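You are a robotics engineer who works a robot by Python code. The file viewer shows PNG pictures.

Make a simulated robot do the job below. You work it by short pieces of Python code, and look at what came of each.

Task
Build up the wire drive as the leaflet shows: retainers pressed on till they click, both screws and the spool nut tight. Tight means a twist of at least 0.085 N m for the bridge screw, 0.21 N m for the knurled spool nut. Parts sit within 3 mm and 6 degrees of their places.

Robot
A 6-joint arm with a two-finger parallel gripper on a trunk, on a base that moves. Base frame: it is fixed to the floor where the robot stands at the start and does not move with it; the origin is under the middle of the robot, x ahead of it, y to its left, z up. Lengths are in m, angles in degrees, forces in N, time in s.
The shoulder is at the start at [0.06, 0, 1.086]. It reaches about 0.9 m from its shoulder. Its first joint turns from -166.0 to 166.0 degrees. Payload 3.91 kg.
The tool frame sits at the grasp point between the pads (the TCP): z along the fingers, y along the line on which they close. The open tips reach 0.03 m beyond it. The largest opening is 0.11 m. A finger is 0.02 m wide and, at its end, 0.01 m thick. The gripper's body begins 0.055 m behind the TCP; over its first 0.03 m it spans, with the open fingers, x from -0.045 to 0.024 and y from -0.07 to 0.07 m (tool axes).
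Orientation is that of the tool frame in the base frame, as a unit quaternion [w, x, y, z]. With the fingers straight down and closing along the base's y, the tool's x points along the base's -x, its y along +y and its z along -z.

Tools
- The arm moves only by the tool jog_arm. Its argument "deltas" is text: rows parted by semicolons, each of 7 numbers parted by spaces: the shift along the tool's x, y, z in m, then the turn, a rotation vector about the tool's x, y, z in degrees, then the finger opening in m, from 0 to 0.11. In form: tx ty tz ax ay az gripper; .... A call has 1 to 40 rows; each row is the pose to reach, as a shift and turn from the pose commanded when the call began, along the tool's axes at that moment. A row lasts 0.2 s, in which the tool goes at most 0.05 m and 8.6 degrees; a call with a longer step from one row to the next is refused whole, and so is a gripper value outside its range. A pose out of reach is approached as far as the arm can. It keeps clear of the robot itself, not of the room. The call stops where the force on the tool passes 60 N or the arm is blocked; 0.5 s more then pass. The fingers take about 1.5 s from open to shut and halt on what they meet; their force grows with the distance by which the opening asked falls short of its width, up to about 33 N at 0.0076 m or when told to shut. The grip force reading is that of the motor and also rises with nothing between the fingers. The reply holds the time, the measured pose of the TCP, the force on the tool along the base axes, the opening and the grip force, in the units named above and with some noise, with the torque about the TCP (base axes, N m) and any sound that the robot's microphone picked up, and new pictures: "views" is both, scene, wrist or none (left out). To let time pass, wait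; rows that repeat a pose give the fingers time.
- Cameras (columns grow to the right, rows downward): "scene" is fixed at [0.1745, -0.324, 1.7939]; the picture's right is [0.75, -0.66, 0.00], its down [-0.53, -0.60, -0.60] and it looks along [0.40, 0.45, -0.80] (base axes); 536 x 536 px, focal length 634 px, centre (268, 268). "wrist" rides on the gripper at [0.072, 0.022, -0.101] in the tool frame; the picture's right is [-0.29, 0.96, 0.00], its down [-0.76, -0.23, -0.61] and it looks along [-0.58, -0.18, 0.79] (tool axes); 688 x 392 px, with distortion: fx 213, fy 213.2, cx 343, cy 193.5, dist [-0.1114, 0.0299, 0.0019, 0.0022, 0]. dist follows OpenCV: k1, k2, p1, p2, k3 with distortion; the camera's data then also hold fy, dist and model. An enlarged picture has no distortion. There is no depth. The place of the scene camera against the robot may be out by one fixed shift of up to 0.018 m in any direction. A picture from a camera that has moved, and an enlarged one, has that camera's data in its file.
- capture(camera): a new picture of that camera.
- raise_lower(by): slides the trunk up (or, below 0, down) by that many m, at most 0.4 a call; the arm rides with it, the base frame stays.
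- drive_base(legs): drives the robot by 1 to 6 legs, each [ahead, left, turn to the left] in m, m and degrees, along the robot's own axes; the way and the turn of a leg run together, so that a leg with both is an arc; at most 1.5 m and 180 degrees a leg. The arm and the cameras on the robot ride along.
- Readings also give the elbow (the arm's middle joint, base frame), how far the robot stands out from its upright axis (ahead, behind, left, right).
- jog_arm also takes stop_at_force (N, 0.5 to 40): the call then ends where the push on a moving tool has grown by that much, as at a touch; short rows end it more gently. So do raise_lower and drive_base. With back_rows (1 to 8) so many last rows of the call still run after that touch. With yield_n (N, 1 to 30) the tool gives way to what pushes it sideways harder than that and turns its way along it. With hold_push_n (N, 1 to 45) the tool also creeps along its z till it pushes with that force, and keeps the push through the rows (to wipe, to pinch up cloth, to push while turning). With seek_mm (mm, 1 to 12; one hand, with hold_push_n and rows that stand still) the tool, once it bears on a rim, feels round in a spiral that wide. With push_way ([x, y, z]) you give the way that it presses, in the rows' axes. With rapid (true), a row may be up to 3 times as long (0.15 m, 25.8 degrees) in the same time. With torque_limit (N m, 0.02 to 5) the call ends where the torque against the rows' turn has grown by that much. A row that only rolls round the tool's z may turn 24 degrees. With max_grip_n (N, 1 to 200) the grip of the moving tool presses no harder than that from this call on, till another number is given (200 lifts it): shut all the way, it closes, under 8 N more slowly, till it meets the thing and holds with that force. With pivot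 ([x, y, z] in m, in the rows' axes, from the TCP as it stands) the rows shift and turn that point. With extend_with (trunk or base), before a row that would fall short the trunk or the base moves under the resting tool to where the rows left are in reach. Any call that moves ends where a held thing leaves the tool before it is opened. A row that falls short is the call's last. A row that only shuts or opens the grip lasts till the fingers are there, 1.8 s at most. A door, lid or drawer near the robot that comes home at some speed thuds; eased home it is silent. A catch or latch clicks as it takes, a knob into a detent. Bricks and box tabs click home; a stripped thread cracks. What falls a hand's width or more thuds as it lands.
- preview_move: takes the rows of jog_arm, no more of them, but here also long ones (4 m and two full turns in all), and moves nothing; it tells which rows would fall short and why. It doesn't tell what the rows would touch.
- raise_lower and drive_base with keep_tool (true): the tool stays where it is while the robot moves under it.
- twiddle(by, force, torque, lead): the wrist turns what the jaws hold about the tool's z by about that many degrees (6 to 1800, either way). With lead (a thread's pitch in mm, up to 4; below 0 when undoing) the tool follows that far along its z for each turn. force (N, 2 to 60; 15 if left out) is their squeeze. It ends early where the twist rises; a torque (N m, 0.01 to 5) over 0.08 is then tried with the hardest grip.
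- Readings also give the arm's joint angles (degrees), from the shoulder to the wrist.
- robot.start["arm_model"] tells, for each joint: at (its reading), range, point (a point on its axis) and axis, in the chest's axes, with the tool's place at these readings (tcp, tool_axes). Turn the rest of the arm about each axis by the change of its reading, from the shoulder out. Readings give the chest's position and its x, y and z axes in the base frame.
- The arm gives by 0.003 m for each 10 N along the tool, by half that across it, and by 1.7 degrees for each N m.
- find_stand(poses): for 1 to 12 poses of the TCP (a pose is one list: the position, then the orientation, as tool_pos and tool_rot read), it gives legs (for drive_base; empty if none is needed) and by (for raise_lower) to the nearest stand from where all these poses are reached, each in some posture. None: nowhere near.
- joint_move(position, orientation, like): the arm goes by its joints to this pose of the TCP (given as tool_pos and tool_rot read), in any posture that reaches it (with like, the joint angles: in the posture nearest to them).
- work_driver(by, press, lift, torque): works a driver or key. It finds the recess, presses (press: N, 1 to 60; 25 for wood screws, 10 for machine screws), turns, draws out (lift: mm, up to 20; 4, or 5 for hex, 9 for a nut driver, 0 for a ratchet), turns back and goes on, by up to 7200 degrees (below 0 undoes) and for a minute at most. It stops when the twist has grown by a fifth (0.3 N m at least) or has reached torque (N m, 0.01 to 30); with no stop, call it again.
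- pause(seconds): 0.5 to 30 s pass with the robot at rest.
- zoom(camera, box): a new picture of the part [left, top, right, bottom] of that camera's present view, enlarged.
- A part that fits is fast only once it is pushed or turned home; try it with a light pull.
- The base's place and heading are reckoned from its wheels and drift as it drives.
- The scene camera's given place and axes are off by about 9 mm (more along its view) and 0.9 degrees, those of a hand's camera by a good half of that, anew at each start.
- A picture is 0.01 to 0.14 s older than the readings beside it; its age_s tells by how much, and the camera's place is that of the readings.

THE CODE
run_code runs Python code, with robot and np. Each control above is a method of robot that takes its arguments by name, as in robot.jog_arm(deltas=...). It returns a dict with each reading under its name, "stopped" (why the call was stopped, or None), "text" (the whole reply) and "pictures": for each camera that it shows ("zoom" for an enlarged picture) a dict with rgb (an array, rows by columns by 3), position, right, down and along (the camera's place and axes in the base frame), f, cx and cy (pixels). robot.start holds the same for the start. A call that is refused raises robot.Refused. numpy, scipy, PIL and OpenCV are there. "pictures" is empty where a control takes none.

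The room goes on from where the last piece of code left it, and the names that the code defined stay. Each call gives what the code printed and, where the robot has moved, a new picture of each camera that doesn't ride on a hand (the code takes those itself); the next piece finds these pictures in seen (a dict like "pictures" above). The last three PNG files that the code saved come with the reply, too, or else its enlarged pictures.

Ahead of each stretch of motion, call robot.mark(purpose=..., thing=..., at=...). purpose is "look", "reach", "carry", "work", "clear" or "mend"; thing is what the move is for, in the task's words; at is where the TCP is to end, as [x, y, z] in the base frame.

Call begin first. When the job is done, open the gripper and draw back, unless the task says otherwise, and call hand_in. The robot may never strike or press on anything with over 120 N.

Request:
begin()

```text
The code runs in /workdir/runs/start0.
clock: 0.0
tool_pos: [0.2623, -0.1908, 1.229]
tool_rot: [0.0, 0.0, 1.0, 0.0]
contact_force: [-0.4, 0.3, -0.5]
wrist_torque: [0.0, -0.02, 0.01]
grip_width: 0.1099
grasp_force: 0.1
joint angles: [43.6, -4.4, 0.0, 91.4, 0.0, 93.0, -43.6]
elbow: [0.0176, 0.0366, 1.4505]
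trunk travel left (down, up): [-0.526, 0.064]
robot x, y, heading: [-0.0011, 0.003, -0.1]
stands out: [0.316, 0.296, 0.296, 0.296]
chest position: [-0.0008, -0.0004, 1.0855]
chest axes: [[1.0, 0.0, 0.0], [0.0, 1.0, -0.0002], [0.0, 0.0002, 1.0]]
at 0 s; pictures: scene
```

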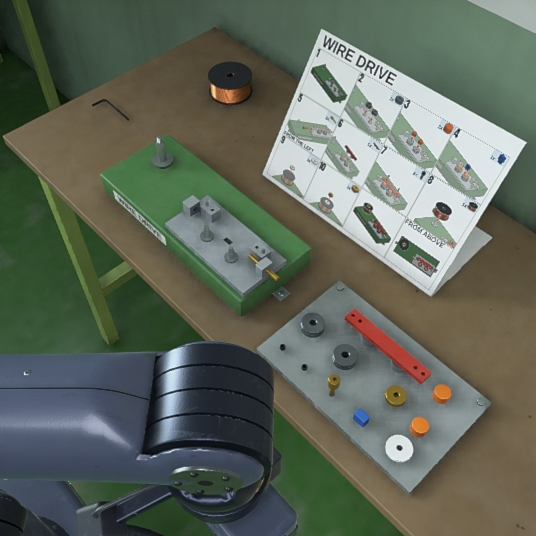

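```python
from PIL import Image
import cv2, json
print(robot.start.keys())
print(robot.start['text'])
print(robot.start['arm_model'])
def Z(cam, box, name):
    r = robot.zoom(camera=cam, box=box)
    p = r['pictures']['zoom']
    Image.fromarray(p['rgb']).save(name)
    return p
p=Z('scene',[255,20,535,300],'leaf.png')
print({k:(v if k!='rgb' else v.shape) for k,v in p.items()})
p=Z('scene',[90,120,320,350],'base.png')
p=Z('scene',[250,265,500,515],'tray.png')
```

```text
dict_keys(['stopped', 'text', 'clock', 'tool_pos', 'tool_rot', 'contact_force', 'wrist_torque', 'grip_width', 'grasp_force', 'joint angles', 'elbow', 'trunk travel left (down, up)', 'robot x, y, heading', 'stands out', 'chest position', 'chest axes', 'pictures', 'arm_model'])
clock: 0.0
tool_pos: [0.2623, -0.1908, 1.229]
tool_rot: [0.0, 0.0, 1.0, 0.0]
contact_force: [-0.4, 0.3, -0.5]
wrist_torque: [0.0, -0.02, 0.01]
grip_width: 0.1099
grasp_force: 0.1
joint angles: [43.6, -4.4, 0.0, 91.4, 0.0, 93.0, -43.6]
elbow: [0.0176, 0.0366, 1.4505]
trunk travel left (down, up): [-0.526, 0.064]
robot x, y, heading: [-0.0011, 0.003, -0.1]
stands out: [0.316, 0.296, 0.296, 0.296]
chest position: [-0.0008, -0.0004, 1.0855]
chest axes: [[1.0, 0.0, 0.0], [0.0, 1.0, -0.0002], [0.0, 0.0002, 1.0]]
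{'at': [43.63, -4.42, 0.0, 91.43, 0.0, 92.99, -43.63], 'range': [[-164.0, 164.0], [-84.0, 118.0], [0.0, 0.0], [2.0, 152.0], [-164.0, 164.0], [-115.0, 115.0], [-172.0, 172.0]], 'point': [[0.06, -0.0002, -0.1655], [0.0601, -0.0002, 0.0002], [0.054, 0.0055, 0.109], [0.0181, 0.0397, 0.3608], [0.097, -0.0355, 0.3364], [0.2621, -0.1929, 0.3483], [0.2621, -0.1929, 0.2783]], 'axis': [[0.0, 0.0002, -1.0], [0.69, 0.7238, 0.0001], [0.0, 0.0, 0.0], [0.69, 0.7238, 0.0001], [0.7228, -0.6891, 0.052], [0.69, 0.7238, 0.0001], [0.0, 0.0002, -1.0]], 'slides': [False, False, False, False, False, False, False], 'tcp': [0.2621, -0.1929, 0.1433], 'tool_axes': [[-1.0, 0.0, 0.0], [0.0, 1.0, 0.0002], [0.0, 0.0002, -1.0]]}
{'position': array([ 0.1745, -0.324 ,  1.7939]), 'right': array([ 0.7498, -0.6616,  0.    ]), 'down': array([-0.53  , -0.6007, -0.5985]), 'along': array([ 0.396 ,  0.4488, -0.8011]), 'f': 1213.7, 'cx': 24.9, 'cy': 474.7, 'age_s': 0.032, 'rgb': (536, 536, 3)}
at 0 s; pictures: leaf.png, base.png, tray.png
```

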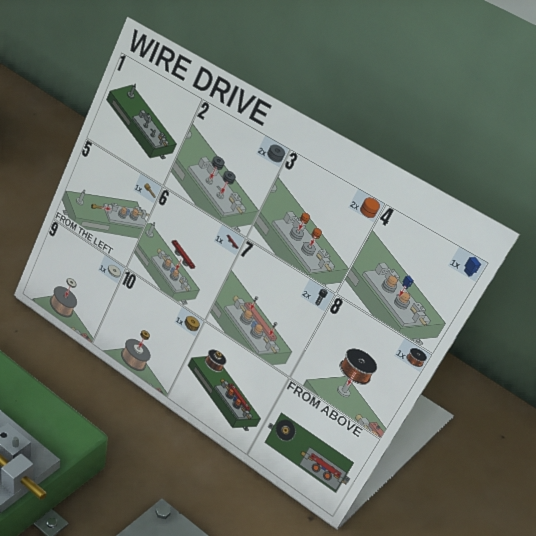

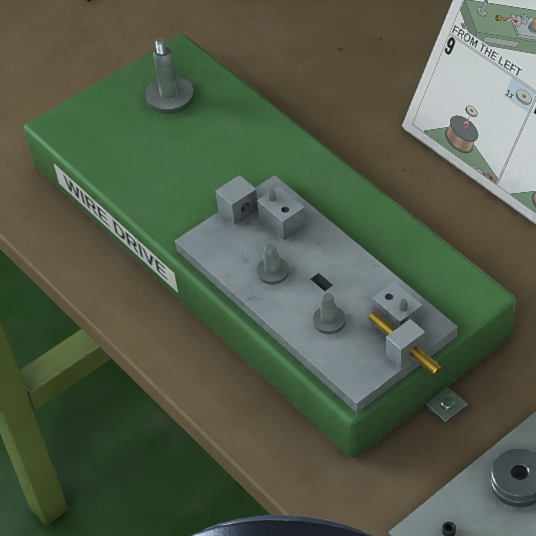

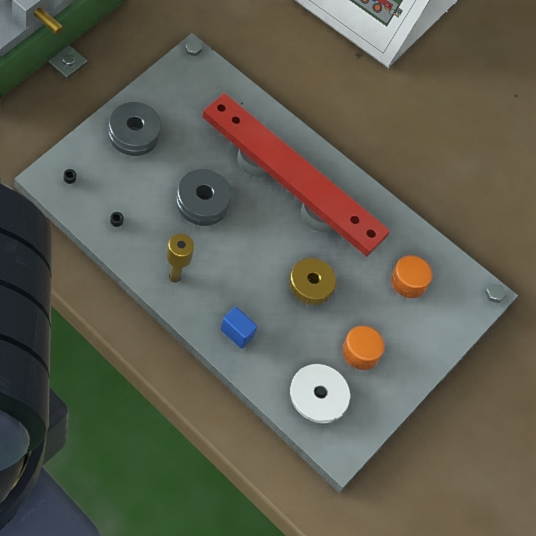

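```python
S=robot.start['pictures']['scene']
print({k:(v if k!='rgb' else v.shape) for k,v in S.items()})
# leaflet mosaic at 6x
def mosaic(x0,y0,x1,y1,step=80,pad=5):
    s=6
    M=np.zeros((int((y1-y0)*s),int((x1-x0)*s),3),np.float32); W=np.zeros(M.shape[:2],np.float32)
    for yy in range(y0,y1,step):
        for xx in range(x0,x1,step):
            l=min(max(xx-pad,0),536-90); t=min(max(yy-pad,0),536-90)
            p=robot.zoom(camera='scene',box=[l,t,l+90,t+90])['pictures']['zoom']
            k=p['f']/S['f']
            # zoom px u' = k*(u-268)+cx ; mosaic px U=(u-x0)*s
            A=np.array([[s/k,0,(268-p['cx']/k-x0)*s],[0,s/k,(268-p['cy']/k-y0)*s]])
            w=cv2.warpAffine(p['rgb'].astype(np.float32),A,(M.shape[1],M.shape[0]),flags=cv2.INTER_CUBIC)
            m=np.zeros((536,536),np.float32); m[4:-4,4:-4]=1
            m=cv2.warpAffine(m,A,(M.shape[1],M.shape[0]),flags=cv2.INTER_NEAREST)
            M+=w*m[...,None]; W+=m
    return np.clip(M/np.maximum(W,1e-6)[...,None],0,255).astype(np.uint8)
ML=mosaic(255,20,535,300)
# leaflet corners in leaf.png px
k=280/536
c=np.array([[128,17],[519,235],[339,529],[14,296]])*k*6
Wd,Hd=2000,1500
H=cv2.getPerspectiveTransform(c.astype(np.float32),np.array([[0,0],[Wd,0],[Wd,Hd],[0,Hd]],np.float32))
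LF=cv2.warpPerspective(ML,H,(Wd,Hd),flags=cv2.INTER_CUBIC)
Image.fromarray(LF).save('leaf_r.png')
```

```text
{'position': array([ 0.1745, -0.324 ,  1.7939]), 'right': array([ 0.7498, -0.6616,  0.    ]), 'down': array([-0.53  , -0.6007, -0.5985]), 'along': array([ 0.396 ,  0.4488, -0.8011]), 'f': 634.0, 'cx': 268.0, 'cy': 268.0, 'age_s': 0.032, 'rgb': (536, 536, 3)}
at 0 s; pictures: leaf_r.png
```

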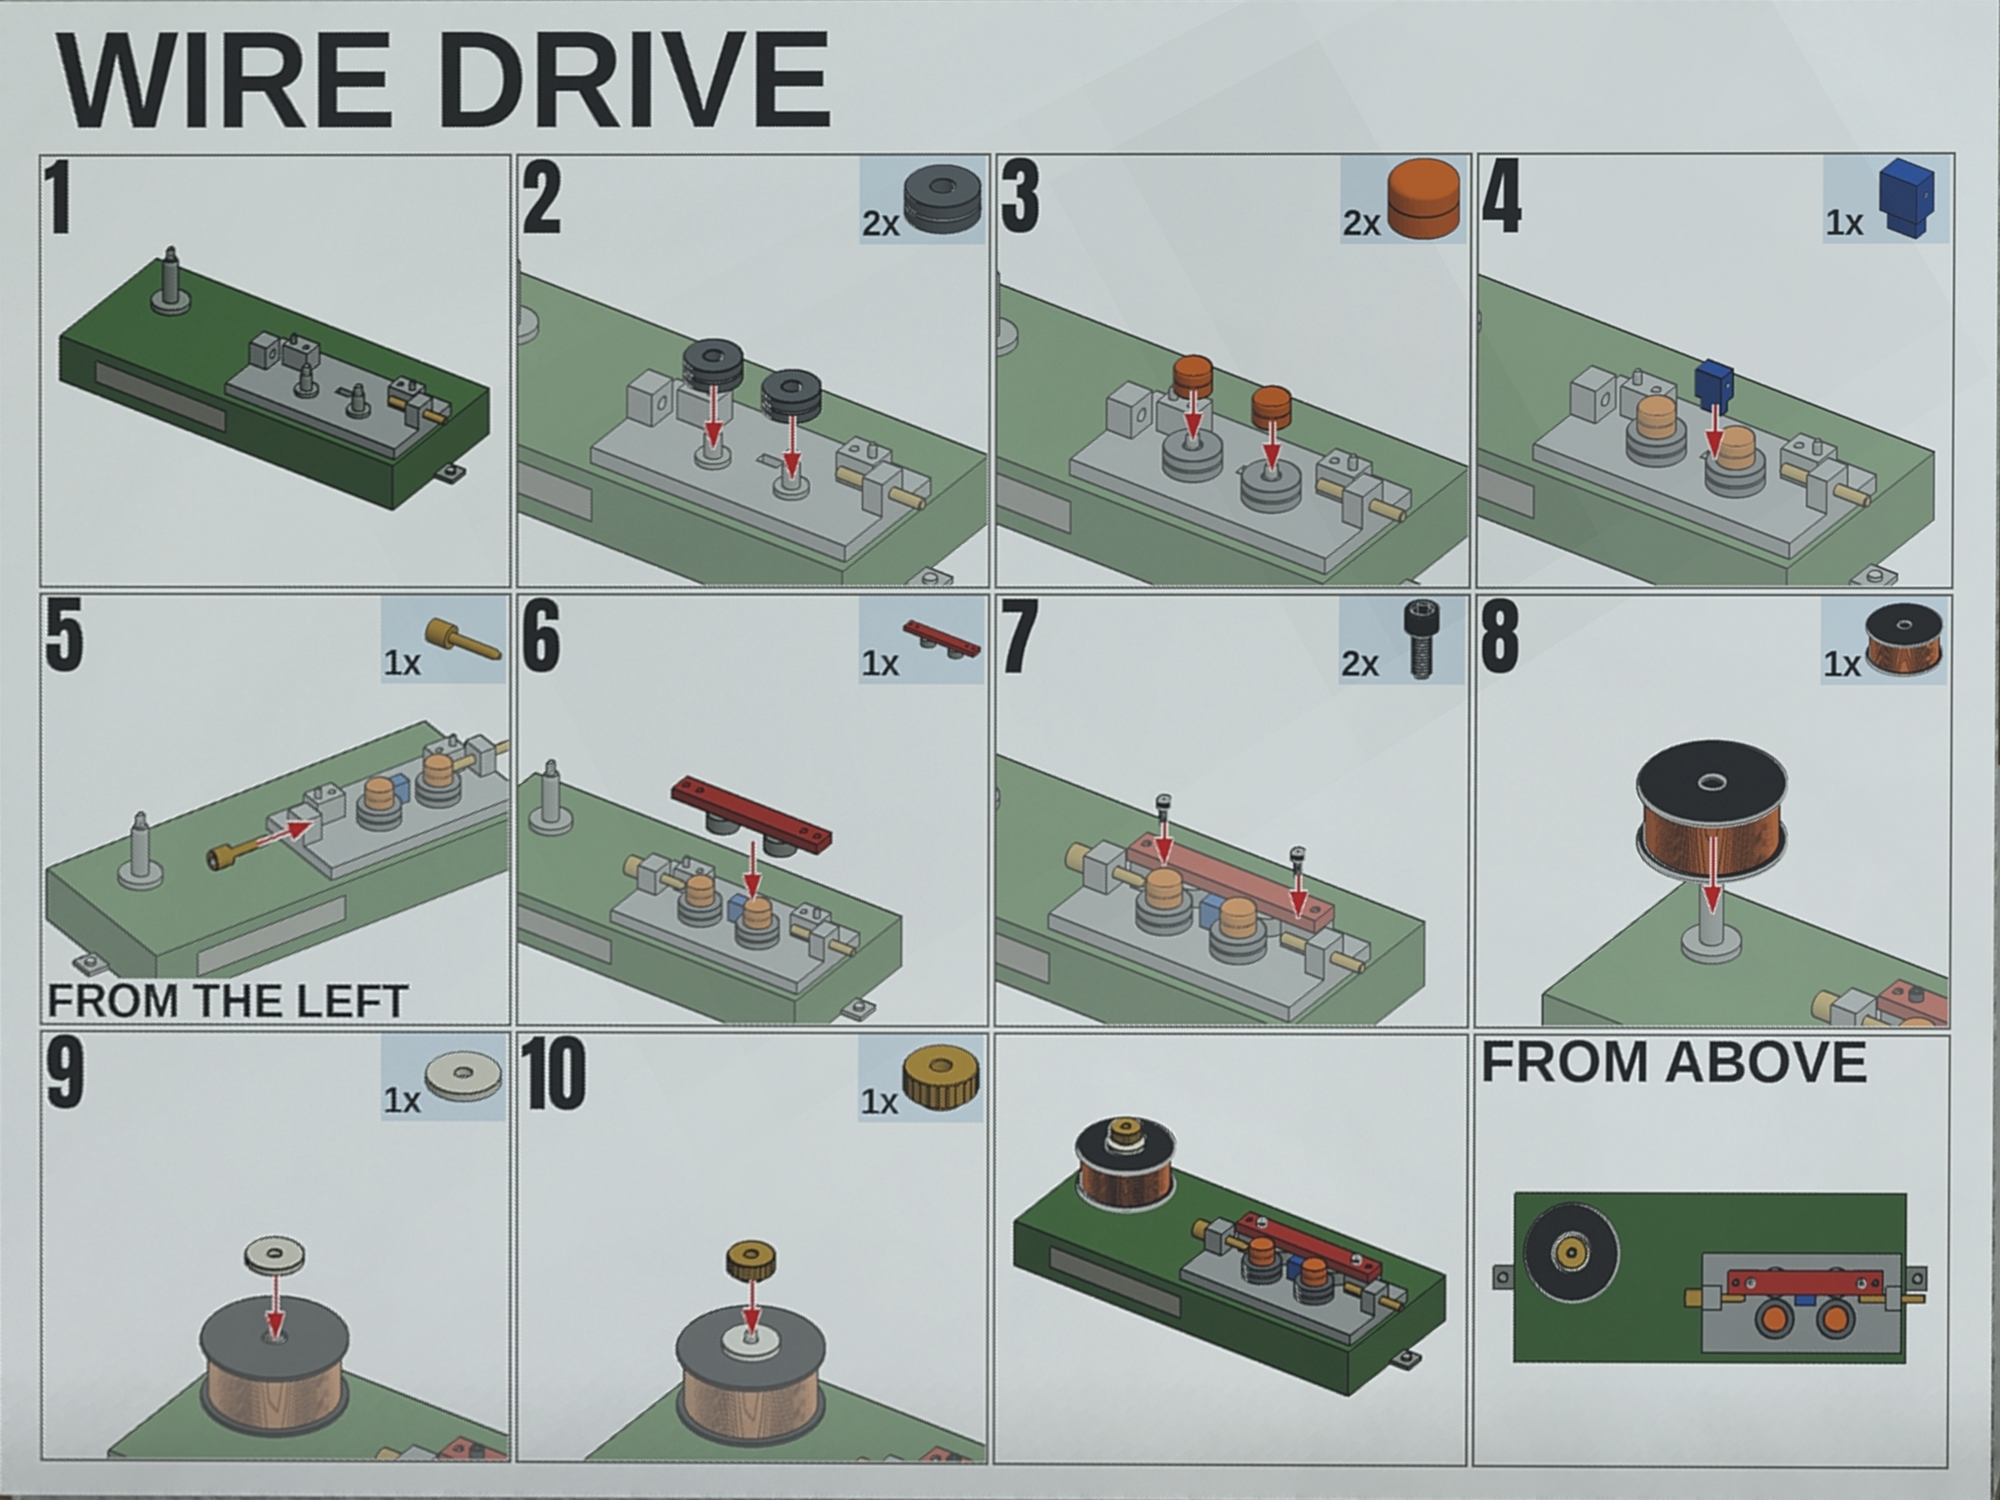

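```python
MB=mosaic(85,50,325,325); Image.fromarray(MB).save('mb.png')
MT=mosaic(250,270,500,500); Image.fromarray(MT).save('mt.png')
w=robot.capture(camera='wrist')['pictures']['wrist']
print({k:(v if k!='rgb' else v.shape) for k,v in w.items()})
Image.fromarray(w['rgb']).save('w0.png')
```

```text
{'position': array([ 0.1907, -0.17  ,  1.3306]), 'right': array([ 2.905e-01,  9.569e-01, -3.000e-04]), 'down': array([ 0.7597, -0.2304,  0.6081]), 'along': array([ 0.5818, -0.1768, -0.7938]), 'f': 213.0, 'cx': 343.0, 'cy': 193.5, 'fy': 213.2, 'dist': array([-0.1114,  0.0299,  0.0019,  0.0022,  0.    ]), 'model': 'radial', 'age_s': 0.044, 'rgb': (392, 688, 3)}
at 0 s; pictures: mb.png, mt.png, w0.png
```

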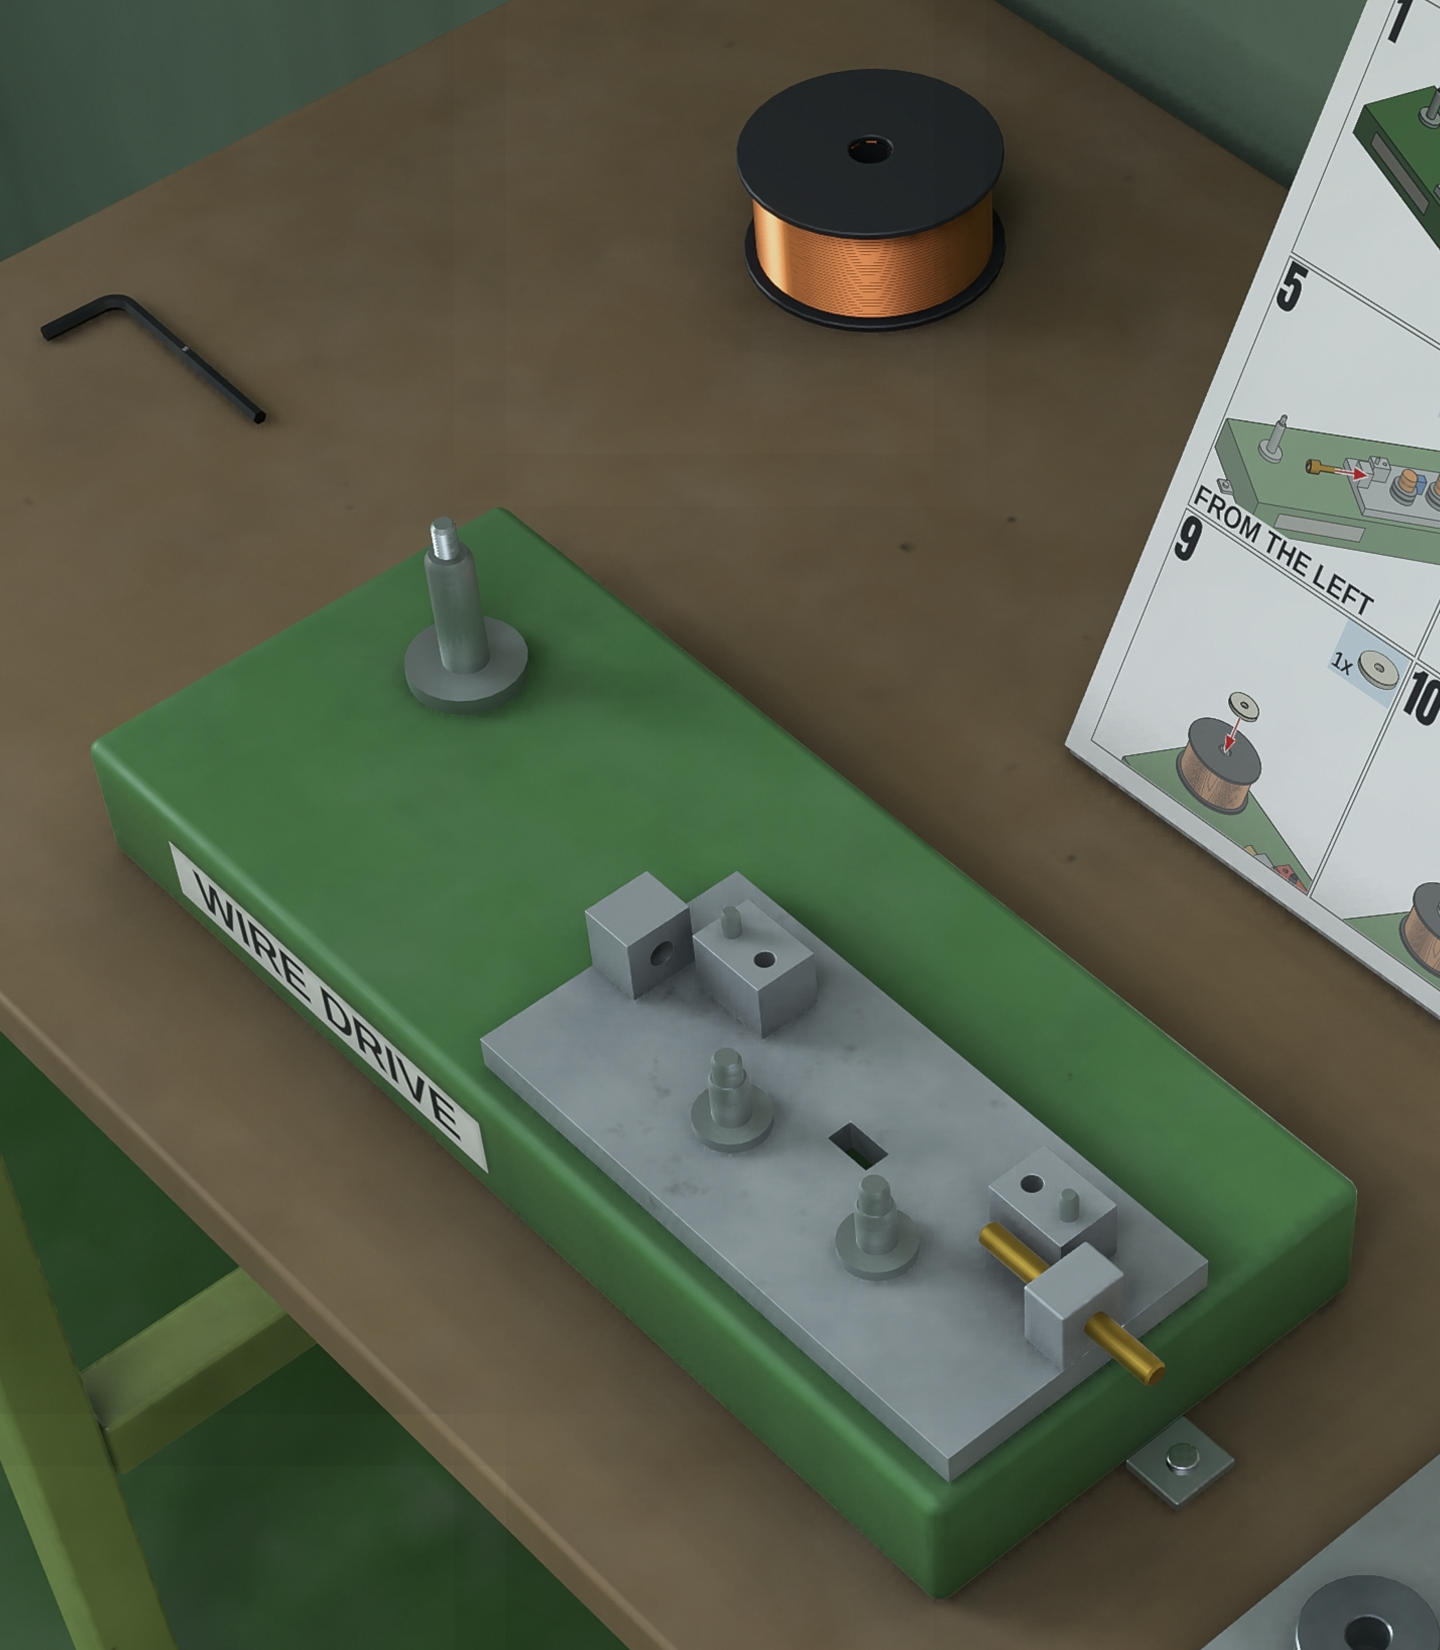

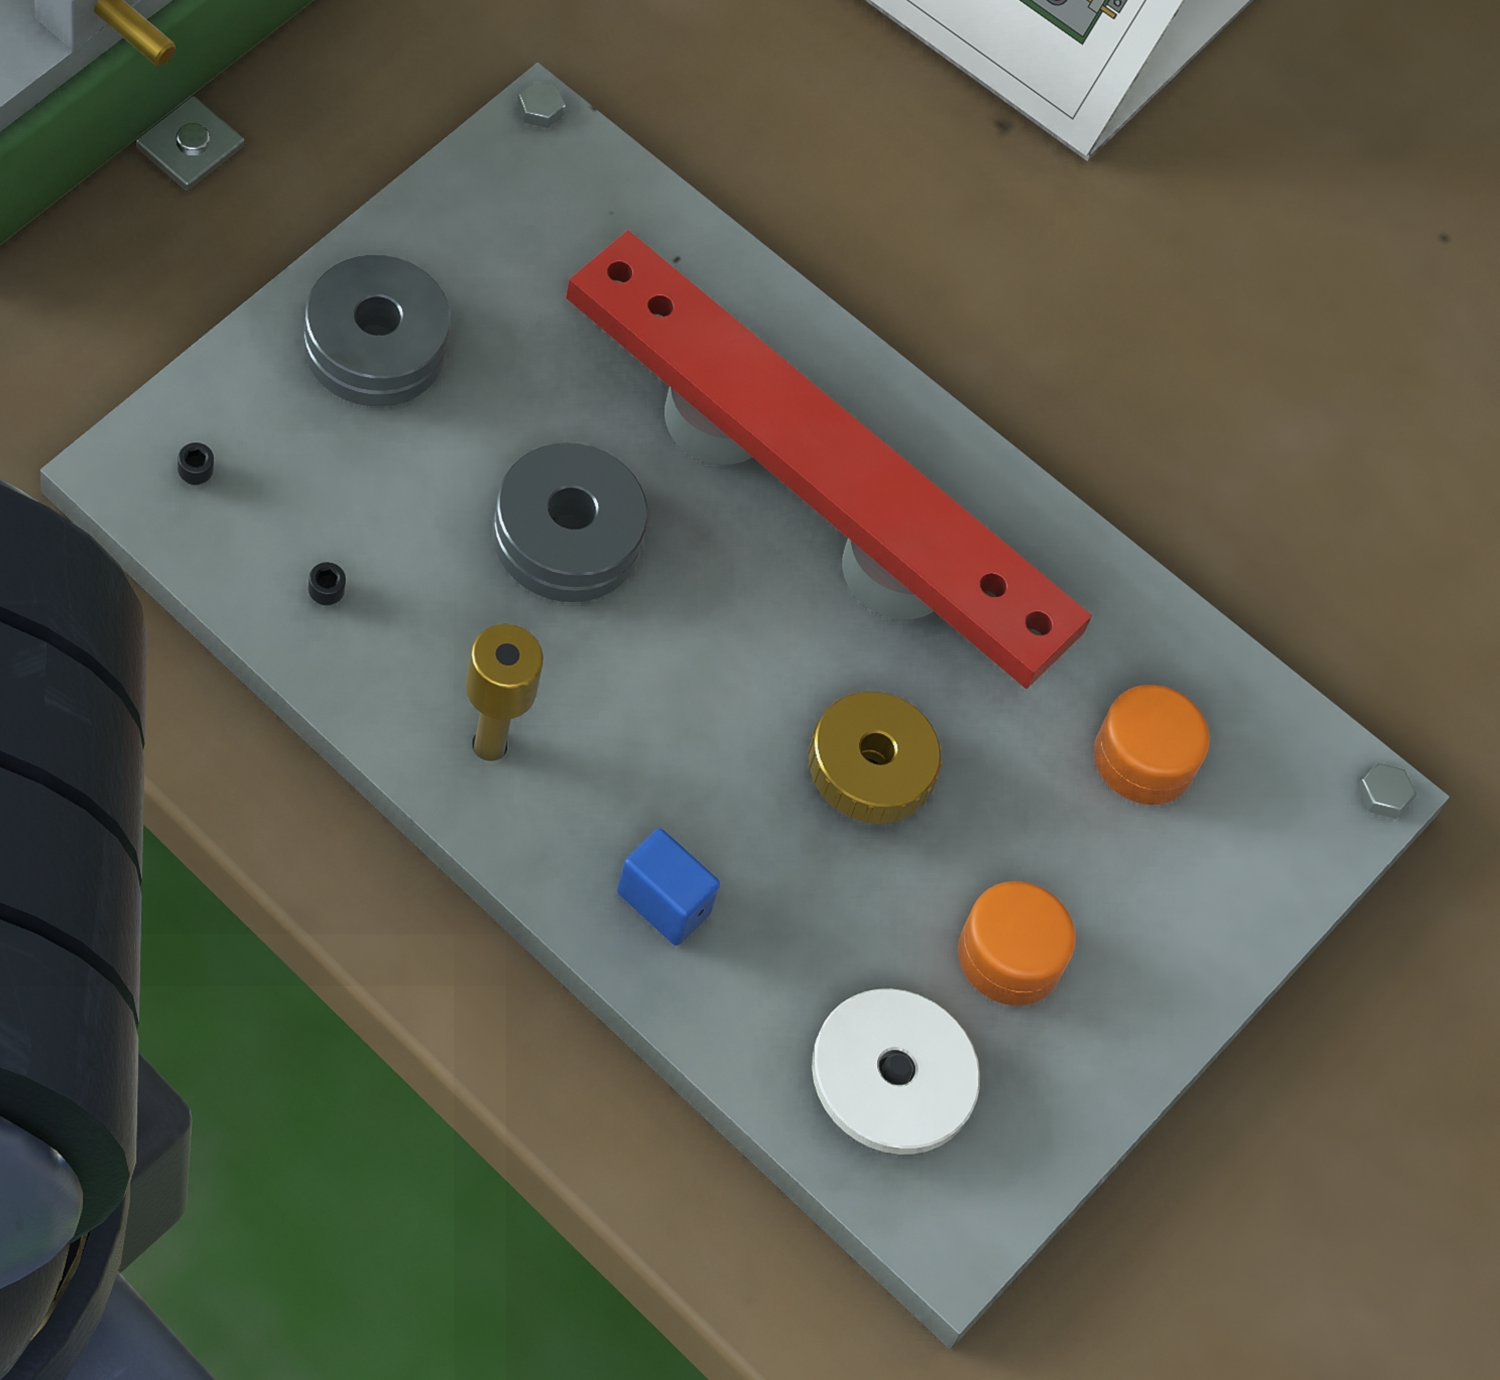

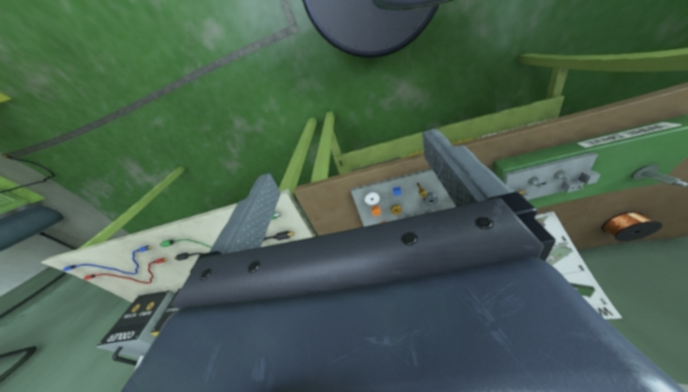

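```python
p1=Z('wrist',[345,160,460,240],'wz1.png')
print({k:(v if k!='rgb' else v.shape) for k,v in p1.items()})
p2=Z('wrist',[495,135,610,215],'wz2.png')
print({k:(v if k!='rgb' else v.shape) for k,v in p2.items()})
p3=Z('wrist',[573,150,688,250],'wz3.png')
print({k:(v if k!='rgb' else v.shape) for k,v in p3.items()})
```

```text
{'position': array([ 0.1907, -0.17  ,  1.3306]), 'right': array([ 2.905e-01,  9.569e-01, -3.000e-04]), 'down': array([ 0.7597, -0.2304,  0.6081]), 'along': array([ 0.5818, -0.1768, -0.7938]), 'f': 1000.9, 'cx': 54.9, 'cy': 163.3, 'age_s': 0.044, 'rgb': (389, 688, 3)}
{'position': array([ 0.1907, -0.17  ,  1.3306]), 'right': array([ 2.905e-01,  9.569e-01, -3.000e-04]), 'down': array([ 0.7597, -0.2304,  0.6081]), 'along': array([ 0.5818, -0.1768, -0.7938]), 'f': 933.3, 'cx': -652.8, 'cy': 287.8, 'age_s': 0.044, 'rgb': (389, 688, 3)}
{'position': array([ 0.1907, -0.17  ,  1.3306]), 'right': array([ 2.905e-01,  9.569e-01, -3.000e-04]), 'down': array([ 0.7597, -0.2304,  0.6081]), 'along': array([ 0.5818, -0.1768, -0.7938]), 'f': 748.7, 'cx': -690.3, 'cy': 171.9, 'age_s': 0.044, 'rgb': (389, 688, 3)}
at 0 s; pictures: wz1.png, wz2.png, wz3.png
```

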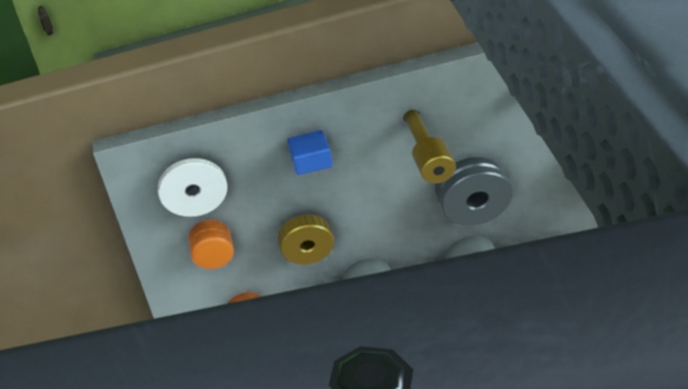

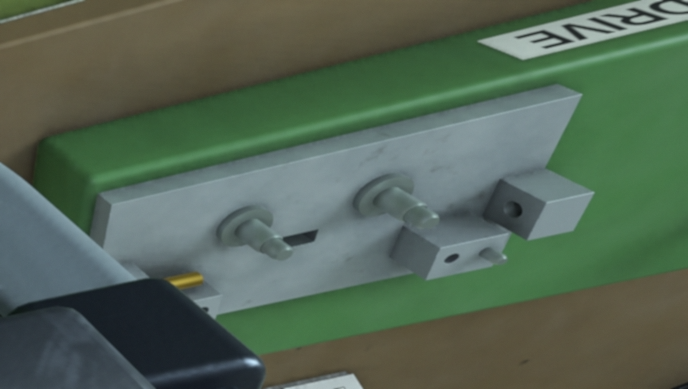

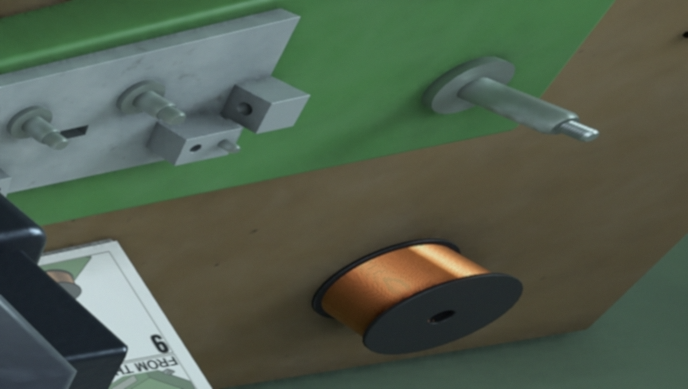

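```python
def ray(p,uv):
    d=np.array(p['along'])+np.array(p['right'])*(uv[0]-p['cx'])/p['f']+np.array(p['down'])*(uv[1]-p['cy'])/p['f']
    return np.array(p['position'],float), d/np.linalg.norm(d)
def proj(p,X):
    d=np.asarray(X,float)-p['position']; z=d@p['along']
    return np.stack([p['cx']+p['f']*(d@p['right'])/z,p['cy']+p['f']*(d@p['down'])/z],-1)
def tri(*rs):
    A=np.zeros((3,3));b=np.zeros(3)
    for o,d in rs:
        M=np.eye(3)-np.outer(d,d);A+=M;b+=M@o
    X=np.linalg.solve(A,b)
    return X,[round(float(np.linalg.norm(np.cross(X-o,d)))*1000,1) for o,d in rs]
def onz(p,uv,z):
    o,d=ray(p,uv);return o+d*(z-o[2])/d[2]
def mcam(x0,y0,img):
    q=dict(S);q['f']=634*6.;q['cx']=(268-x0)*6.;q['cy']=(268-y0)*6.;q['rgb']=img;return q
CB=mcam(85,50,MB);CT=mcam(250,270,MT)
np.set_printoptions(precision=4,suppress=True,linewidth=150)
for n,a,b in [('washer',(CT,(896,1066)),(p1,(192.5,190))),('nut',(CT,(878,747)),(p1,(307.5,245))),('inlet',(CT,(507,654)),(p1,(438,170.5))),('roll2',(CT,(573,508)),(p1,(478,199.5))),
 ('traycorner',(CT,(955,1336)),(p1,(94,151))),('ret',(CT,(1022,930)),(p1,(212,249))),
 ('holeL',(CB,(764,960)),(p2,(451.5,258))),('shaftL',(CB,(726,1057)),(p2,(428,220))),('shaftR',(CB,(875,1184)),(p2,(282,251))),('plateFL',(CB,(481,1040)),(p2,(582,94))),('plateFR',(CB,(949,1461)),(p2,(111,204))),
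 ('stud',(CB,(441,523)),(p3,(592,135))),('spool',(CB,(870,149)),(p3,(442,317)))]:
    print(n,*tri(ray(*a),ray(*b)))
```

```text
washer [ 0.5388 -0.1965  0.9102] [1.5, 1.5]
nut [ 0.5964 -0.1407  0.9118] [3.7, 3.7]
inlet [ 0.528  -0.0746  0.9519] [5.3, 5.3]
roll2 [ 0.5856 -0.0462  0.9167] [5.9, 5.9]
traycorner [ 0.5079 -0.2448  0.8945] [0.6, 0.6]
ret [ 0.5896 -0.1943  0.9053] [2.6, 2.6]
holeL [0.6081 0.2959 0.9509] [14.7, 14.7]
shaftL [0.575  0.2719 0.9539] [14.3, 14.3]
shaftR [0.5744 0.2063 0.9563] [12.9, 12.9]
plateFL [0.5397 0.3464 0.9257] [15.6, 15.6]
plateFR [0.5331 0.1289 0.9429] [11.2, 11.2]
stud [0.6422 0.4972 0.9683] [17.3, 17.3]
spool [0.9107 0.6115 0.913 ] [19.1, 19.1]
at 0 s; pictures: none, as the robot has not moved
```

```python
def wmosaic(u0,v0,u1,v1,f=1000.,bw=110,bh=62):
    """undistorted mosaic of the wrist view over raw-pixel box"""
    tiles=[]
    nx=max(1,int(np.ceil((u1-u0-bw)/(bw*0.85)))+1); ny=max(1,int(np.ceil((v1-v0-bh)/(bh*0.85)))+1)
    for t in np.linspace(v0,max(v0,v1-bh),ny):
        for l in np.linspace(u0,max(u0,u1-bw),nx):
            tiles.append(robot.zoom(camera='wrist',box=[int(l),int(t),int(l)+bw,int(t)+bh])['pictures']['zoom'])
    xs=[];ys=[]
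    for p in tiles:
        h,w_=p['rgb'].shape[:2]
        xs+=[(0-p['cx'])/p['f'],(w_-p['cx'])/p['f']];ys+=[(0-p['cy'])/p['f'],(h-p['cy'])/p['f']]
    cx=-min(xs)*f;cy=-min(ys)*f;Wd=int((max(xs)-min(xs))*f);Hd=int((max(ys)-min(ys))*f)
    M=np.zeros((Hd,Wd,3),np.float32);W=np.zeros((Hd,Wd),np.float32)
    for p in tiles:
        k=f/p['f'];A=np.array([[k,0,cx-k*p['cx']],[0,k,cy-k*p['cy']]])
        h,w_=p['rgb'].shape[:2]
        m=np.zeros((h,w_),np.float32);m[3:-3,3:-3]=1
        m=cv2.warpAffine(m,A,(Wd,Hd),flags=cv2.INTER_NEAREST)
        M+=cv2.warpAffine(p['rgb'].astype(np.float32),A,(Wd,Hd),flags=cv2.INTER_CUBIC)*m[...,None];W+=m
    q={k:tiles[0][k] for k in ('position','right','down','along')}
    q.update(f=f,cx=cx,cy=cy,rgb=np.clip(M/np.maximum(W,1e-6)[...,None],0,255).astype(np.uint8))
    return q
def save(p,name): Image.fromarray(p['rgb'] if isinstance(p,dict) else p).save(name)
import time
t=time.time()
W0=wmosaic(185,115,560,290,f=900.)
print(time.time()-t,W0['rgb'].shape,W0['cx'],W0['cy'])
save(W0,'W0.png')
Z('wrist',[280,0,688,230],'wz1.png')
Z('scene',[0,200,336,536],'sz.png')
```

```text
11.467072486877441 (826, 1735, 3) 725.174413717744 374.7023021963482
at 0 s; pictures: W0.png, wz1.png, sz.png
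```

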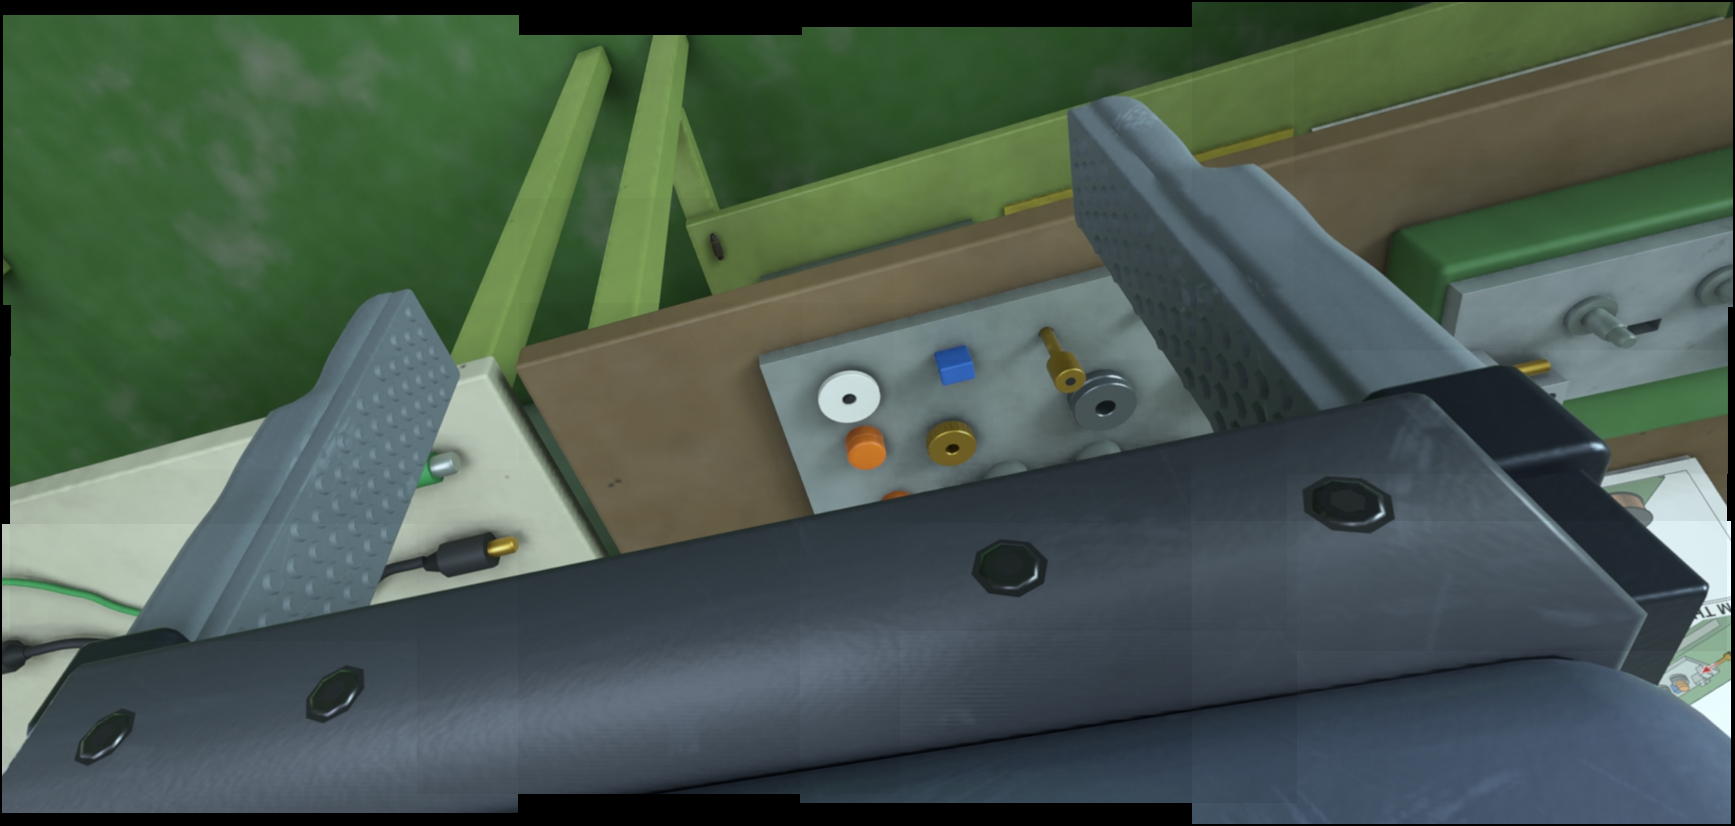

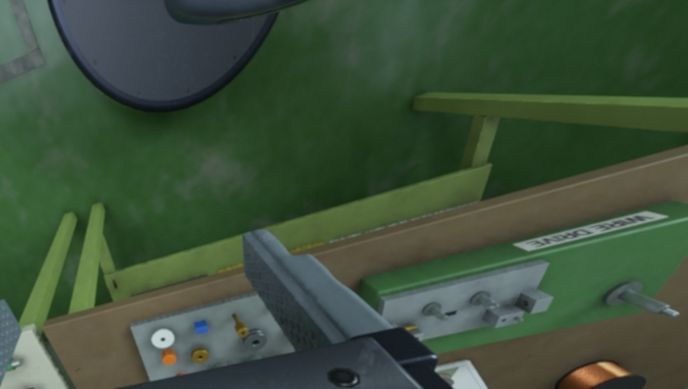

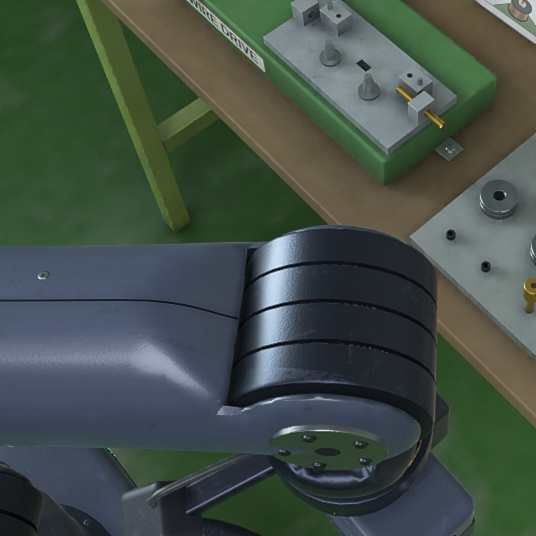

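```python
from scipy.spatial.transform import Rotation as Rot
from scipy.optimize import least_squares
def q2R(q): return Rot.from_quat([q[1],q[2],q[3],q[0]]).as_matrix()
def R2q(R):
    q=Rot.from_matrix(R).as_quat(); return [float(q[3]),float(q[0]),float(q[1]),float(q[2])]
R0=q2R(robot.start['tool_rot'])
Cw=np.stack([w['right'],w['down'],w['along']],1)
print(R0.T@Cw)
r=robot.capture(camera='wrist'); print(r.keys(), r['text'])
print(r['pictures']['wrist']['position'].tolist())
RC0=Rot.from_matrix(R0.T@Cw).as_matrix(); tC0=np.array([0.072,0.022,-0.101])
TC=dict(position=tC0,right=RC0[:,0],down=RC0[:,1],along=RC0[:,2],f=W0['f'],cx=W0['cx'],cy=W0['cy'])
for sy in(-1,1):
    for sx in (1,-1):
        print(sx,sy,proj(TC,[sx*.01,sy*.055,.03]),proj(TC,[sx*.01,sy*.055,-.02]))
def ony(p,uv,y):
    o,d=ray(p,uv);return o+d*(y-o[1])/d[1]
for uv,y in [((410,290),-.055),((460,372),-.055),((370,604),-.055),((222,632),-.055),((1068,110),.055),((1076,222),.055),((1215,432),.055),((1295,415),.055)]:
    print(uv,ony(TC,uv,y))
```

```text
[[-0.2905 -0.7597 -0.5818]
 [ 0.9569 -0.2304 -0.1768]
 [ 0.0003 -0.6081  0.7938]]
dict_keys(['stopped', 'text', 'taken', 'pictures']) taken
[0.1907, -0.17, 1.3306]
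1 -1 [399.3699 287.9199] [285.8105 497.7585]
-1 -1 [453.9267 376.7415] [368.1232 595.2073]
1 1 [1057.885   105.4055] [1197.44    281.7916]
-1 1 [1067.1856  220.6319] [1194.9229  420.7632]
(410, 290) [ 0.0078 -0.055   0.0327]
(460, 372) [-0.011  -0.055   0.0327]
(370, 604) [-0.011  -0.055  -0.0208]
(222, 632) [ 0.009  -0.055  -0.0396]
(1068, 110) [0.0114 0.055  0.0247]
(1076, 222) [-0.0074  0.055   0.0248]
(1215, 432) [-0.007   0.055  -0.0253]
(1295, 415) [ 0.009   0.055  -0.0406]
at 0 s; pictures: none, as the robot has not moved
```

```python
def camR(p): return Rot.from_matrix(np.stack([p['right'],p['down'],p['along']],1)).as_matrix()
def fix(p,d):
    """apply correction d (rotvec rad, shift m; camera axes)"""
    C=camR(p);q=dict(p);C2=C@Rot.from_rotvec(d[:3]).as_matrix()
    q.update(position=np.array(p['position'])+C@d[3:6],right=C2[:,0],down=C2[:,1],along=C2[:,2]);return q
obs0=[('washer',(CT,(896,1066)),(p1,(192.5,190))),('nut',(CT,(878,747)),(p1,(307.5,245))),('inlet',(CT,(507,654)),(p1,(438,170.5))),('roll2',(CT,(573,508)),(p1,(478,199.5))),
 ('traycorner',(CT,(955,1336)),(p1,(94,151))),
 ('holeL',(CB,(764,960)),(p2,(451.5,258))),('shaftL',(CB,(726,1057)),(p2,(430,221))),('shaftR',(CB,(875,1184)),(p2,(283,252))),('plateFL',(CB,(481,1040)),(p2,(582,94))),('plateFR',(CB,(949,1461)),(p2,(111,204))),
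 ('stud',(CB,(441,523)),(p3,(592,135))),('spool',(CB,(870,149)),(p3,(442,317)))]
fing=[((410,290),[.009,-.055,.03]),((460,372),[-.009,-.055,.03]),((1068,110),[.009,.055,.03]),((1076,222),[-.009,.055,.03])]
def res(x):
    ds,dw=x[:6],x[6:12];P=x[12:].reshape(-1,3);r=[]
    for (n,a,b),X in zip(obs0,P):
        r+=list((proj(fix(a[0],ds),X)-a[1])/2)+list((proj(fix(b[0],dw),X)-b[1])/1)
    for uv,X in fing: r+=list((proj(fix(TC,dw),X)-uv)/3)
    r+=list(ds[:3]/0.012)+list(ds[3:]/0.012)+list(dw[:3]/0.007)+list(dw[3:]/0.004)
    r+=[(P[8,2]-P[9,2])/.0003,(P[6,2]-P[7,2])/.0003]
    for cam,cs,z in[(CT,[(955,1336),(1449,797),(538,63),(40,469)],P[4,2]),(CB,[(481,1040),(949,1461),(1208,1262),(737,872)],P[8,2])]:
        Q=np.array([onz(fix(cam,ds),c,z) for c in cs])
        r+=list((Q[0]+Q[2]-Q[1]-Q[3])[:2]/.0008)+[(np.linalg.norm(Q[0]-Q[2])-np.linalg.norm(Q[1]-Q[3]))/.0008]
    return r
x0=np.r_[np.zeros(12),np.array([tri(ray(*a),ray(*b))[0] for n,a,b in obs0]).ravel()]
s=least_squares(res,x0,x_scale=0.01);print(s.cost,np.degrees(s.x[:3]),s.x[3:6],np.degrees(s.x[6:9]),s.x[9:12])
ds,dw=s.x[:6],s.x[6:12]
for o,X in zip(obs0,s.x[12:].reshape(-1,3)):print(o[0],X)
zt=s.x[12:].reshape(-1,3)[4,2]
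for c in [(955,1336),(1449,797),(538,63),(40,469)]:print(onz(fix(CT,ds),c,zt))
for n,c in [('tableFL',(3,137)),('tableBL',(215,28)),('tablefront',(410,530)),('leafL',(263,175)),('leafR',(432,296)),('key',(104,100))]:print(n,onz(fix(S,ds),c,zt-.01))
print('leg',onz(fix(S,ds),(112,343),0))
print(np.round(s.fun,1))
```

```text
7.30235841224443 [-0.0453  0.6444  0.519 ] [ 0.0154 -0.0031  0.0059] [ 0.1847  0.0746 -0.3008] [-0.0016  0.0005  0.    ]
washer [ 0.5809 -0.2014  0.8548]
nut [ 0.6434 -0.1408  0.8572]
inlet [ 0.574  -0.0663  0.8936]
roll2 [ 0.6354 -0.0361  0.8574]
traycorner [ 0.5457 -0.2541  0.8401]
holeL [0.6456 0.3206 0.9142]
shaftL [0.6105 0.2957 0.9179]
shaftR [0.6118 0.228  0.9179]
plateFL [0.5712 0.3713 0.8905]
plateFR [0.5755 0.1537 0.8905]
stud [0.6737 0.5203 0.9423]
spool [0.962  0.6473 0.877 ]
[ 0.5455 -0.2542  0.8401]
[ 0.7548 -0.2503  0.8401]
[0.7482 0.0834 0.8401]
[0.54   0.0797 0.8401]
tableFL [0.4806 0.8648 0.8301]
tableBL [1.1007 0.8763 0.8301]
tablefront [ 0.5091 -0.2889  0.8301]
leafL [0.832  0.3884 0.8301]
leafR [ 0.8545 -0.05    0.8301]
key [0.7194 0.8227 0.8301]
leg [0.5146 0.7693 0.    ]
[ 0.1  0.2  0.3  0.1 -0.  -0.  -0.  -0.   0.3  0.5  0.6  0.  -0.2 -0.3 -0.4 -0.  -0.  -0.4 -0.4 -0.2  0.3  0.1  0.2 -0.1 -0.1 -0.4 -0.3 -0.3 -0.4
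  0.2 -0.   0.5  0.2  0.2  0.1  0.   0.  -0.1 -0.1 -0.1 -0.3 -0.  -0.1  0.2  0.3  0.1  0.2 -0.2  0.2  0.4 -0.4 -0.1  0.2  1.2 -0.1 -1.5 -0.1  0.9
  0.8  1.3 -0.3  0.5  0.5  0.2 -0.8 -0.4  0.1  0.  -0.   0.1 -1.4 -0.2  0.   0.2  0.5 -0.8]
at 0 s; pictures: none, as the robot has not moved
```

```python
RD=np.array([[-1,0,0],[0,1,0],[0,0,-1.]])
def Rz(a): return Rot.from_euler('z',a,degrees=True).as_matrix()
def Rx(a): return Rot.from_euler('x',a,degrees=True).as_matrix()
def Ry(a): return Rot.from_euler('y',a,degrees=True).as_matrix()
def P7(p,R): return [float(v) for v in p]+R2q(R)
R90=Rz(90)@RD
print((Rx(45)@R90)[:,2],(Rx(-45)@R90)[:,2])
poses=[P7([.72,-.2,.87],RD),P7([.646,.32,.96],RD),P7([.574,-.08,.91],Rx(45)@R90),P7([.63,.45,.93],Rx(-45)@R90),P7([.63,.45,1.0],Rx(-45)@R90)]
print(robot.find_stand(poses=poses)['text'])
print(robot.find_stand(poses=poses+[P7([.96,.65,.88],RD)])['text'])
```

```text
[ 0.      0.7071 -0.7071] [ 0.     -0.7071 -0.7071]
legs: [[0.225, 0.15, 0.0]]
by: 0.0
legs: None
by: None
at 0 s; pictures: scene
```

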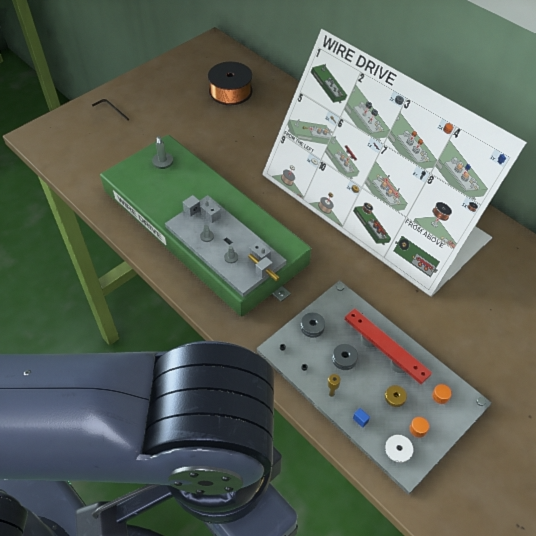

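```python
AM=robot.start['arm_model']
def FK(q):
    R=np.eye(3);t=np.zeros(3)
    for i in range(7):
        a=np.array(AM['axis'][i]);n=np.linalg.norm(a)
        if n<.1: continue
        Ri=Rot.from_rotvec(a/n*np.radians(q[i]-AM['at'][i])).as_matrix();p=np.array(AM['point'][i])
        t=t+R@(p-Ri@p);R=R@Ri
    return R@np.array(AM['tcp'])+t, R@np.array(AM['tool_axes']).T
JI=[0,1,3,4,5,6];LO=np.array(AM['range'])[JI,0];HI=np.array(AM['range'])[JI,1]
def IK(p,R,chest,q0=None):
    if q0 is None:
        a=-np.degrees(np.arctan2(p[1]-chest[1],p[0]-chest[0]-.06));psi=np.degrees(np.arctan2(-R[0,1],R[1,1]))
        q0=[a,50,0,80,0,50,np.clip(-a-psi,-170,170)]
    def f(x):
        q=np.zeros(7);q[JI]=x;pp,RR=FK(q)
        return np.r_[(pp+chest-p)*1000,Rot.from_matrix(RR@R.T).as_rotvec()*200]
    s=least_squares(f,np.clip(np.array(q0,float)[JI],LO+.01,HI-.01),bounds=(LO,HI))
    q=np.zeros(7);q[JI]=s.x
    return np.round(q,1),round(float(np.linalg.norm(s.fun)),1)
for b in [(.14,.08),(.18,.10),(.225,.15)]:
    print(b)
    for P in poses+[P7([.674,.52,.99],RD),P7([.61,.228,.93],RD)]:
        print('  ',np.array(P[:3]),*IK(np.array(P[:3]),q2R(P[3:]),np.array([b[0],b[1],1.0855])))
pz=robot.zoom(camera='wrist',box=[280,0,688,230])['pictures']['zoom']
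print('feet',onz(fix(pz,dw),(418,102),0),onz(fix(pz,dw),(98,206),0))
for z in (.2,.25,.3,.35): print(z,onz(fix(pz,dw),(492,164),z),onz(fix(pz,dw),(108,275),z))
```

```text
(0.14, 0.08)
   [ 0.72 -0.2   0.87] [ 28.3  64.4   0.   55.9  -0.   59.8 -28.3] 0.0
   [0.646 0.32  0.96 ] [-28.3  44.8   0.   76.5  -0.   58.7  28.3] 0.0
   [ 0.574 -0.08   0.91 ] [  39.2   54.2    0.    83.3   34.2   77.3 -147.5] 0.0
   [0.63 0.45 0.93] [-50.1  79.1   0.   24.6 -29.1 111.1 -41.8] 0.0
   [0.63 0.45 1.  ] [-50.2  72.6   0.   25.6 -30.3 115.  -44.8] 3.7
   [0.674 0.52  0.99 ] [-42.9  65.    0.   32.2  -0.   82.8  42.9] 0.0
   [0.61  0.228 0.93 ] [-19.9  39.7   0.   93.   -0.   47.3  19.9] 0.0
(0.18, 0.1)
   [ 0.72 -0.2   0.87] [ 32.   61.1   0.   62.9  -0.   56.  -32. ] 0.0
   [0.646 0.32  0.96 ] [-28.5  39.3   0.   86.6  -0.   54.1  28.5] 0.0
   [ 0.574 -0.08   0.91 ] [  44.2   52.6    0.    87.    31.3   77.3 -151.6] 0.0
   [0.63 0.45 0.93] [-51.8  70.6   0.   42.6 -26.7 103.4 -35.8] 0.0
   [0.63 0.45 1.  ] [-51.8  64.7   0.   41.6 -27.7 109.5 -39. ] 0.0
   [0.674 0.52  0.99 ] [-44.1  56.6   0.   48.4  -0.   75.   44.1] 0.0
   [0.61  0.228 0.93 ] [-19.1  35.    0.  102.   -0.   43.   19.1] 0.0
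(0.225, 0.15)
   [ 0.72 -0.2   0.87] [ 38.8  60.1   0.   65.   -0.   54.8 -38.8] 0.0
   [0.646 0.32  0.96 ] [-25.2  32.    0.   99.5  -0.   48.5  25.3] 0.0
   [ 0.574 -0.08   0.91 ] [  52.4   53.3    0.    85.4   25.9   80.7 -155.9] 0.0
   [0.63 0.45 0.93] [-52.2  60.8   0.   63.7 -25.7  93.5 -30.4] 0.0
   [0.63 0.45 1.  ] [-52.2  54.1   0.   62.8 -26.1 100.3 -33.7] 0.0
   [0.674 0.52  0.99 ] [-43.6  46.3   0.   67.7  -0.   66.   43.6] 0.0
   [0.61  0.228 0.93 ] [-13.5  29.1   0.  112.9  -0.   38.   13.6] 0.0
feet [0.5261 0.7706 0.    ] [ 0.542  -0.3632  0.    ]
0.2 [0.7196 0.8901 0.2   ] [ 0.7462 -0.3808  0.2   ]
0.25 [0.6962 0.8432 0.25  ] [ 0.7216 -0.3716  0.25  ]
0.3 [0.6729 0.7962 0.3   ] [ 0.697  -0.3623  0.3   ]
0.35 [0.6495 0.7493 0.35  ] [ 0.6725 -0.3531  0.35  ]
at 0 s; pictures: 071_zoom.png
```

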